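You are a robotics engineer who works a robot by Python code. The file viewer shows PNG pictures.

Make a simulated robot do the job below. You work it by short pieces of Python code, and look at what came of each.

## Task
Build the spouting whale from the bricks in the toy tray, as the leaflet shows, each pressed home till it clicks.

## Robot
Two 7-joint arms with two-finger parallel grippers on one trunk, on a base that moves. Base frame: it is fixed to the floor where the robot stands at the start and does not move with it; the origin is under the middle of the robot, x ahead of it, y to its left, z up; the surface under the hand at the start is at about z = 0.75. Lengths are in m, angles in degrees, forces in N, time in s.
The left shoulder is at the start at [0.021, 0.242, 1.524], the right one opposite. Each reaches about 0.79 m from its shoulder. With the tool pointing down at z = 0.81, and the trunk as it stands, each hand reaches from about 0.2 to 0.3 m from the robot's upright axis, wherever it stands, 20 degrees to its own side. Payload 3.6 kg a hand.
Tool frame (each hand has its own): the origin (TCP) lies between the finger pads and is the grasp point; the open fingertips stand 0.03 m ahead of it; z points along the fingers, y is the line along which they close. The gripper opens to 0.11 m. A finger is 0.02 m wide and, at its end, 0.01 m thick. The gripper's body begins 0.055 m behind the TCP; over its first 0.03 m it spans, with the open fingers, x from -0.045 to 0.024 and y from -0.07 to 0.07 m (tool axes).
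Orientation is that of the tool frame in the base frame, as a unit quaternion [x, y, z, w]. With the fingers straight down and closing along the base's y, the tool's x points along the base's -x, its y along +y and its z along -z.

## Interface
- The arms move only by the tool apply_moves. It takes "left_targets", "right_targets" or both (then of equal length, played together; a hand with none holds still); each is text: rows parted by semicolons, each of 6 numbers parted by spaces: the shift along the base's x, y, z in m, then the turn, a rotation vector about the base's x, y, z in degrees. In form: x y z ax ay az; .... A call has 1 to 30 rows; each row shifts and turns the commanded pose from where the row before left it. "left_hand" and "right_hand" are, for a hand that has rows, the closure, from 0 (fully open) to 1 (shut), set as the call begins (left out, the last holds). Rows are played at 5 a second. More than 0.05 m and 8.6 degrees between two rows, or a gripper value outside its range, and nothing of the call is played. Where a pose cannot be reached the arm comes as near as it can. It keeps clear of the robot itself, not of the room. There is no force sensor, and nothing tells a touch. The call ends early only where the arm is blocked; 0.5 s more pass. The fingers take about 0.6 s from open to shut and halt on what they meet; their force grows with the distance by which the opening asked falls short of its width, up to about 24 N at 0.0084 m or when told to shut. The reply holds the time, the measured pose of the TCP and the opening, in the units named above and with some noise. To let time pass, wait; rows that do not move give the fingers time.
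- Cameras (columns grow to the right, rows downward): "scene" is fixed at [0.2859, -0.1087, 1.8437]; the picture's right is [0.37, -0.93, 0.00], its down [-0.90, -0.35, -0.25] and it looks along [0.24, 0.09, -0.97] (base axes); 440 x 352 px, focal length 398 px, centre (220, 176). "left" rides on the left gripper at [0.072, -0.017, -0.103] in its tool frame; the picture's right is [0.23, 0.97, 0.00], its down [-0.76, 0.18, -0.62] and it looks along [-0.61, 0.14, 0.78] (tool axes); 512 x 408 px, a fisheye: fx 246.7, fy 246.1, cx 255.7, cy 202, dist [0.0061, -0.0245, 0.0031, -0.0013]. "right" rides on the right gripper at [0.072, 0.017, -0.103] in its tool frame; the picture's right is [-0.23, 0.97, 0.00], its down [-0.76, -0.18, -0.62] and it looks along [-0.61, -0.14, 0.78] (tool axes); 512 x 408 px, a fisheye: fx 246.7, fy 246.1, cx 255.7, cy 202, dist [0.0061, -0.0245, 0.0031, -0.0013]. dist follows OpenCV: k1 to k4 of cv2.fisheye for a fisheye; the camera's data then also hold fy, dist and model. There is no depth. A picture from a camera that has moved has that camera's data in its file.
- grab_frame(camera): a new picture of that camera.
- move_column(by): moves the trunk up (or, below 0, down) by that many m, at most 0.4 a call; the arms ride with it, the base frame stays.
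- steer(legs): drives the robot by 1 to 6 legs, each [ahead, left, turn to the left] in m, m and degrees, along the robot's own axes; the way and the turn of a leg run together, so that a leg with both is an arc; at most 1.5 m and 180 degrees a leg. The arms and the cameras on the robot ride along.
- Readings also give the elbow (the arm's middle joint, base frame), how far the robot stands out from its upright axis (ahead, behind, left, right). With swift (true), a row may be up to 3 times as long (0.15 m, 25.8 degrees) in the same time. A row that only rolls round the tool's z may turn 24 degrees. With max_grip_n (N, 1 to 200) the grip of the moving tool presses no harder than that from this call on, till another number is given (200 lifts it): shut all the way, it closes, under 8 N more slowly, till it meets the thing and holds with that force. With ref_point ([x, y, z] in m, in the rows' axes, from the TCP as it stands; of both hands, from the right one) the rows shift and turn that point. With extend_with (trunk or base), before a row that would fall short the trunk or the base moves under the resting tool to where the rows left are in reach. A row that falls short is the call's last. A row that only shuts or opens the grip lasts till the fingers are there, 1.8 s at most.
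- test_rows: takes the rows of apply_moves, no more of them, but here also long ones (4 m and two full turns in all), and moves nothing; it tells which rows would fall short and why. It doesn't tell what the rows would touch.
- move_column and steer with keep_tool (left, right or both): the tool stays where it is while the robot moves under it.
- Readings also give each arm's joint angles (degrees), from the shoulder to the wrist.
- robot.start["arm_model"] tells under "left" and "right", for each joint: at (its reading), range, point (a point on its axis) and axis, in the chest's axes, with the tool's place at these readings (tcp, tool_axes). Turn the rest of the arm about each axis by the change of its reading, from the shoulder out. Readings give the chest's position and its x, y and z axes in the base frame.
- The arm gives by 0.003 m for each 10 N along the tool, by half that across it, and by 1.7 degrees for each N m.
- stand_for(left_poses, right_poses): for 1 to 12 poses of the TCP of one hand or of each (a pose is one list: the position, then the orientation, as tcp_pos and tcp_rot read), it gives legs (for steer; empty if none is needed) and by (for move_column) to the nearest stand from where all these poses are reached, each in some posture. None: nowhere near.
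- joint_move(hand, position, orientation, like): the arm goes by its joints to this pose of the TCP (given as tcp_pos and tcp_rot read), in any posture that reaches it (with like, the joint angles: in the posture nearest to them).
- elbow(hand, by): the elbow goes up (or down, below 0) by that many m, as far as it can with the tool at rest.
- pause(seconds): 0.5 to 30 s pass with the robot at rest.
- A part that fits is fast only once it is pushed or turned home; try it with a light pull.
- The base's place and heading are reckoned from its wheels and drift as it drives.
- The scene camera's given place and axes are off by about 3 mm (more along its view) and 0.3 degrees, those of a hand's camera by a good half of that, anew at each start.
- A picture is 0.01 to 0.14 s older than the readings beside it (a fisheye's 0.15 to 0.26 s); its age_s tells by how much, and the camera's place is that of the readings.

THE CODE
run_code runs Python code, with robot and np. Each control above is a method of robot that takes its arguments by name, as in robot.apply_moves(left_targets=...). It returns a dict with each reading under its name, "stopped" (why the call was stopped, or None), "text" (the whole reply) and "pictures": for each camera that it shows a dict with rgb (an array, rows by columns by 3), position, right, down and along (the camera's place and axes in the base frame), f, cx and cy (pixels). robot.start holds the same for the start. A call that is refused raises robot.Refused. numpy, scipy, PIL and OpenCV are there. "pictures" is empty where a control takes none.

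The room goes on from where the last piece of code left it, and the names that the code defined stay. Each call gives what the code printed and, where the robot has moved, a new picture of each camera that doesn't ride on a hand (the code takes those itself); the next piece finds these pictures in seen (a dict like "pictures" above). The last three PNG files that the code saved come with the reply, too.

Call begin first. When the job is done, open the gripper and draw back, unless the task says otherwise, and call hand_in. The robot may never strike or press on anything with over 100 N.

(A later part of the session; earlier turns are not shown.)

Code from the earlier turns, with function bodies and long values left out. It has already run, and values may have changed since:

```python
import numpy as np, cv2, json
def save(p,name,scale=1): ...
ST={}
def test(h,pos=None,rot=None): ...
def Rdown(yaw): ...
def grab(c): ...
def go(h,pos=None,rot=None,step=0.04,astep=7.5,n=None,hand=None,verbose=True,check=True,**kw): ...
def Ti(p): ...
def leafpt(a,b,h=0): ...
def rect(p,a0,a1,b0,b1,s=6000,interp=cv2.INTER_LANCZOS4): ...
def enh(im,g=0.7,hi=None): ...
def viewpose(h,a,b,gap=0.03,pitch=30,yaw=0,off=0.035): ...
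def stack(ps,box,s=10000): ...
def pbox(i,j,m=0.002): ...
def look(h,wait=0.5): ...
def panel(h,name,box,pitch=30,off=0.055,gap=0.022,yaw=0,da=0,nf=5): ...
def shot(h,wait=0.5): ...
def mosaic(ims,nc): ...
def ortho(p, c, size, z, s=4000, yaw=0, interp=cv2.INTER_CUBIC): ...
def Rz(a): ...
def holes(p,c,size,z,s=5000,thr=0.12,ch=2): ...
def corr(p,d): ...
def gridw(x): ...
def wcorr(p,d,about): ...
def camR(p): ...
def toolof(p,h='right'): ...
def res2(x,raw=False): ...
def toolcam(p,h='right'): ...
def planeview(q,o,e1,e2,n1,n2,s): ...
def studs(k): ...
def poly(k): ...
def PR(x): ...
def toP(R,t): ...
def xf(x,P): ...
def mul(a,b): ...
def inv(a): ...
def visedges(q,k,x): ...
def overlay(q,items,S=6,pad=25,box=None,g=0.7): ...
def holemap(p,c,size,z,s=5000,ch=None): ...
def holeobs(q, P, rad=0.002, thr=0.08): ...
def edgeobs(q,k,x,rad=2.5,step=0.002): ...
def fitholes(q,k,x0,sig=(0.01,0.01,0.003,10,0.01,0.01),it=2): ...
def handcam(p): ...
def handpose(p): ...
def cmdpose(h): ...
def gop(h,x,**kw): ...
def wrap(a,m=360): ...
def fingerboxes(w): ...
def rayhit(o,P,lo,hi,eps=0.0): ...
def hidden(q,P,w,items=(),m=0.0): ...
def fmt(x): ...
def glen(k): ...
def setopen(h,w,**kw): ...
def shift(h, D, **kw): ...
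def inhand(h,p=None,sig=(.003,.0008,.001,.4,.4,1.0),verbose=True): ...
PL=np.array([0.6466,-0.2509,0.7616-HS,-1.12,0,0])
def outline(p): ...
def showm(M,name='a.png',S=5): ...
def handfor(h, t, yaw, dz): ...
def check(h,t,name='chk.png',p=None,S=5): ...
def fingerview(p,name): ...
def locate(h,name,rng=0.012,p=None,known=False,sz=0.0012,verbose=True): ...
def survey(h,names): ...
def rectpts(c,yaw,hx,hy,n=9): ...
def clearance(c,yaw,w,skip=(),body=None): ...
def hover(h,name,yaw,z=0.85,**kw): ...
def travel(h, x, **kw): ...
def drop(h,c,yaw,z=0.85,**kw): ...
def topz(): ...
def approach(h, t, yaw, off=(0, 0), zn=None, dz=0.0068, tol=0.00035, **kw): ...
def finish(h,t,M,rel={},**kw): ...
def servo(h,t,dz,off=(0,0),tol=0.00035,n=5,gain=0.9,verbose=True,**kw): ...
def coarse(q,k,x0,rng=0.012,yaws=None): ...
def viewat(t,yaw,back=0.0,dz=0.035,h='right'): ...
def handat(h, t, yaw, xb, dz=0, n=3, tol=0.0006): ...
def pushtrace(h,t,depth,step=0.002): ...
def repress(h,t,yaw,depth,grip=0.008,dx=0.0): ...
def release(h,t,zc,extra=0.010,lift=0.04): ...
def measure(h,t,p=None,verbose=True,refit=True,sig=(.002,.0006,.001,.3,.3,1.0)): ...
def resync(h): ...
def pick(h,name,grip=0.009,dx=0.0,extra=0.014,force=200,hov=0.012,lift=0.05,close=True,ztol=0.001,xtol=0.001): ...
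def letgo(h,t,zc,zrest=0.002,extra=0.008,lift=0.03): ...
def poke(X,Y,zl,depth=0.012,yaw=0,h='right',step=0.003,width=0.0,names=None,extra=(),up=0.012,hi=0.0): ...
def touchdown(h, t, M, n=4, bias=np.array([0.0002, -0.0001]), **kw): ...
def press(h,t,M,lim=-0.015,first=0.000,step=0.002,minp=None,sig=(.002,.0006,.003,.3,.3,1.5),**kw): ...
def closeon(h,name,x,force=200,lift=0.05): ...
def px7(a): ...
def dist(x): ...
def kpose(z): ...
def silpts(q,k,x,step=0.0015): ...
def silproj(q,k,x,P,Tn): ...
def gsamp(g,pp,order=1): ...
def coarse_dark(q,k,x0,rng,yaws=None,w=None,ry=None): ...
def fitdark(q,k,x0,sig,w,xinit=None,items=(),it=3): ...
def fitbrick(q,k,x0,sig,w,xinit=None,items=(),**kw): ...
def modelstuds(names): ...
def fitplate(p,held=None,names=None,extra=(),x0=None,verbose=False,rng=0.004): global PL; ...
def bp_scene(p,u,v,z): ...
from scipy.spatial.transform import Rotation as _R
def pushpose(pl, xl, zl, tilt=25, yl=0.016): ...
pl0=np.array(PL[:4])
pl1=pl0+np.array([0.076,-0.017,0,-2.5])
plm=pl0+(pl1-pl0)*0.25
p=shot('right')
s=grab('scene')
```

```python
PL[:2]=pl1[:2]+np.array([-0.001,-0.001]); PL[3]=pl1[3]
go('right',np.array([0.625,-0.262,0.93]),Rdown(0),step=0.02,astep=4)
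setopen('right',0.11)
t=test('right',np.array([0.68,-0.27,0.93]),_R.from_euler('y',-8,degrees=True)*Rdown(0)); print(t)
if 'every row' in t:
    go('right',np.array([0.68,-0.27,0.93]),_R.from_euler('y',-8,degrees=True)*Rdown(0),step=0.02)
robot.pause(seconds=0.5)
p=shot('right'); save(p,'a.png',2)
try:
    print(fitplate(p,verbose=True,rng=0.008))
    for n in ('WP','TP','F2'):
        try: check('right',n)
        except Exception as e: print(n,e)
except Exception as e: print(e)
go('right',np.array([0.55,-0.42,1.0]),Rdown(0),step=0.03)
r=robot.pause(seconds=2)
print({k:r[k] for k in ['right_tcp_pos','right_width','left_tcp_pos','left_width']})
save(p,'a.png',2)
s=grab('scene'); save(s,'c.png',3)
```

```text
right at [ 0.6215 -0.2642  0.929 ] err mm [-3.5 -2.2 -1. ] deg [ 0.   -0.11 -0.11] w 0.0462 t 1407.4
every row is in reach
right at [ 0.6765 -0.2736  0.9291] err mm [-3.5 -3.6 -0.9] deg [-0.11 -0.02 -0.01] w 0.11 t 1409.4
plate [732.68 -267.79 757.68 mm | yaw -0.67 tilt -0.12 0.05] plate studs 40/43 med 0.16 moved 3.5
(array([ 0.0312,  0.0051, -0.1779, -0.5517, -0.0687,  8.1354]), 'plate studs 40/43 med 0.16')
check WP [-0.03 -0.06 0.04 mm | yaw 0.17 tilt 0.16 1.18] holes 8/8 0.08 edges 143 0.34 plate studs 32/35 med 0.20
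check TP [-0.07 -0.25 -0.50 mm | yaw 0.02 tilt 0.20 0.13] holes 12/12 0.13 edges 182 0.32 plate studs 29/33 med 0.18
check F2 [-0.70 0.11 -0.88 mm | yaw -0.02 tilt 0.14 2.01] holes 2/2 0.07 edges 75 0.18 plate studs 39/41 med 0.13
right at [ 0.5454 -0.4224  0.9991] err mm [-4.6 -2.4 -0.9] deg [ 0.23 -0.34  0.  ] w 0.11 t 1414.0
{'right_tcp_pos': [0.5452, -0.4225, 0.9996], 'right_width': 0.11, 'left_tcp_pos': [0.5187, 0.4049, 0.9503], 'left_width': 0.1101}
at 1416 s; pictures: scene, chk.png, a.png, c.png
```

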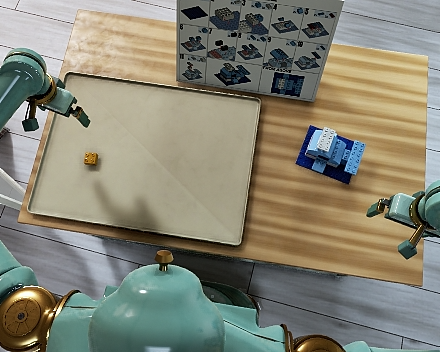

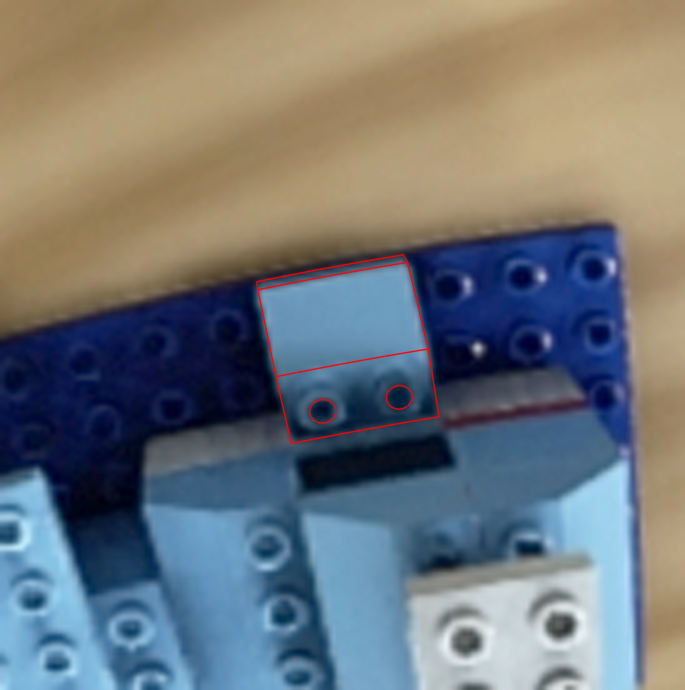

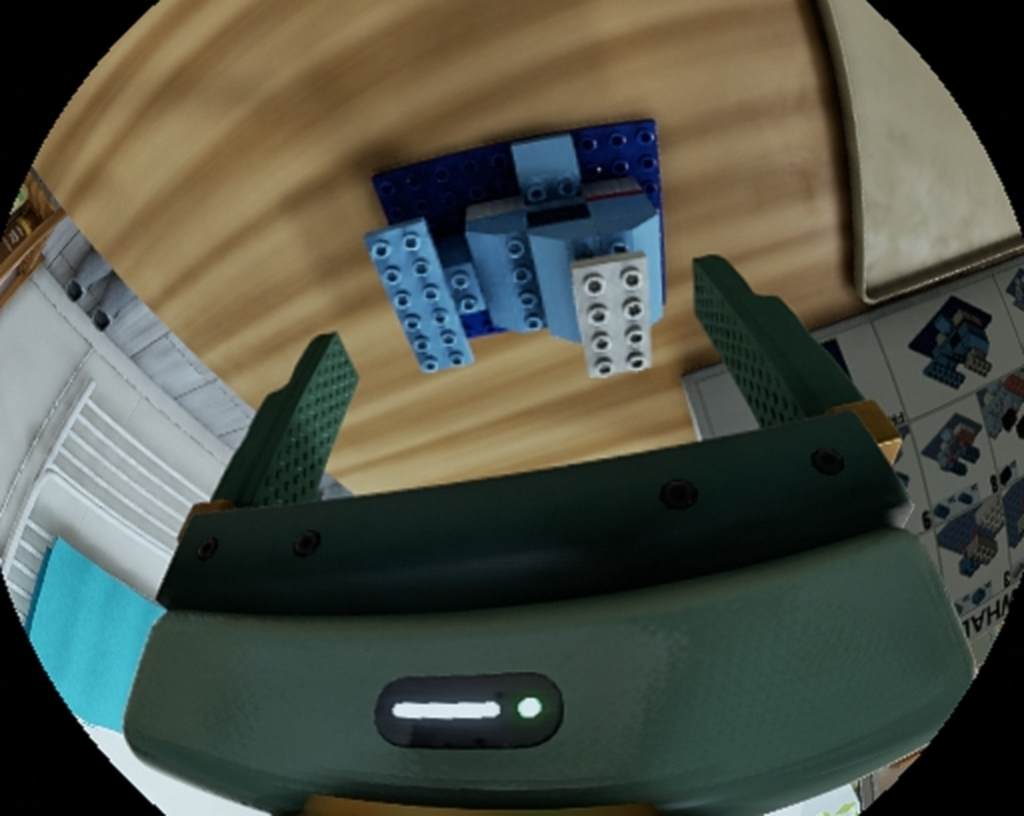

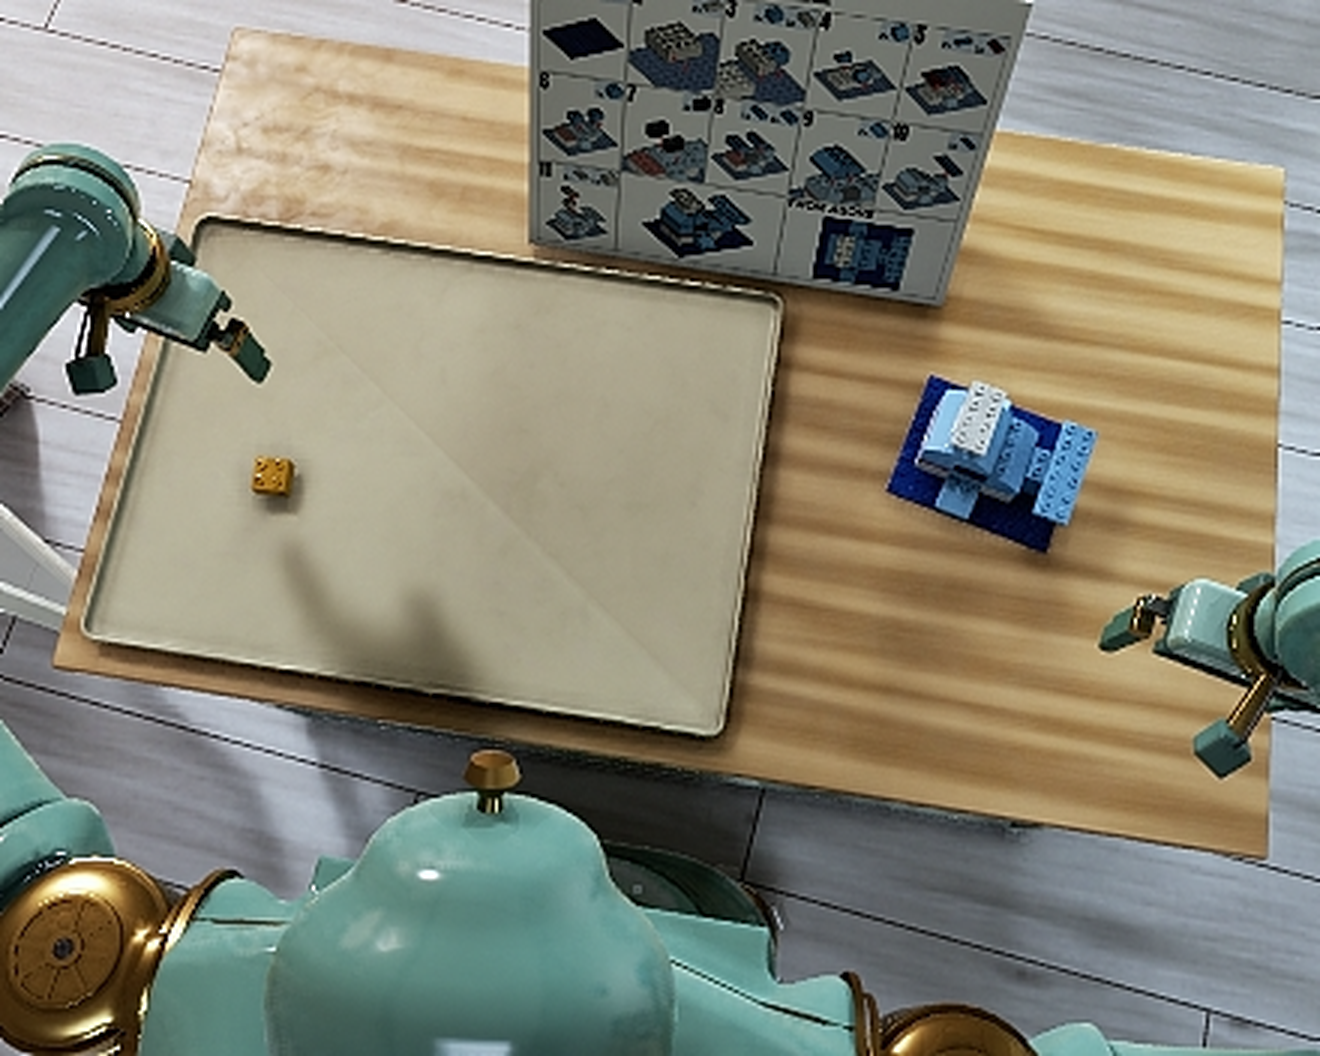

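Request:
hand_in()

```text
Handed in.
```

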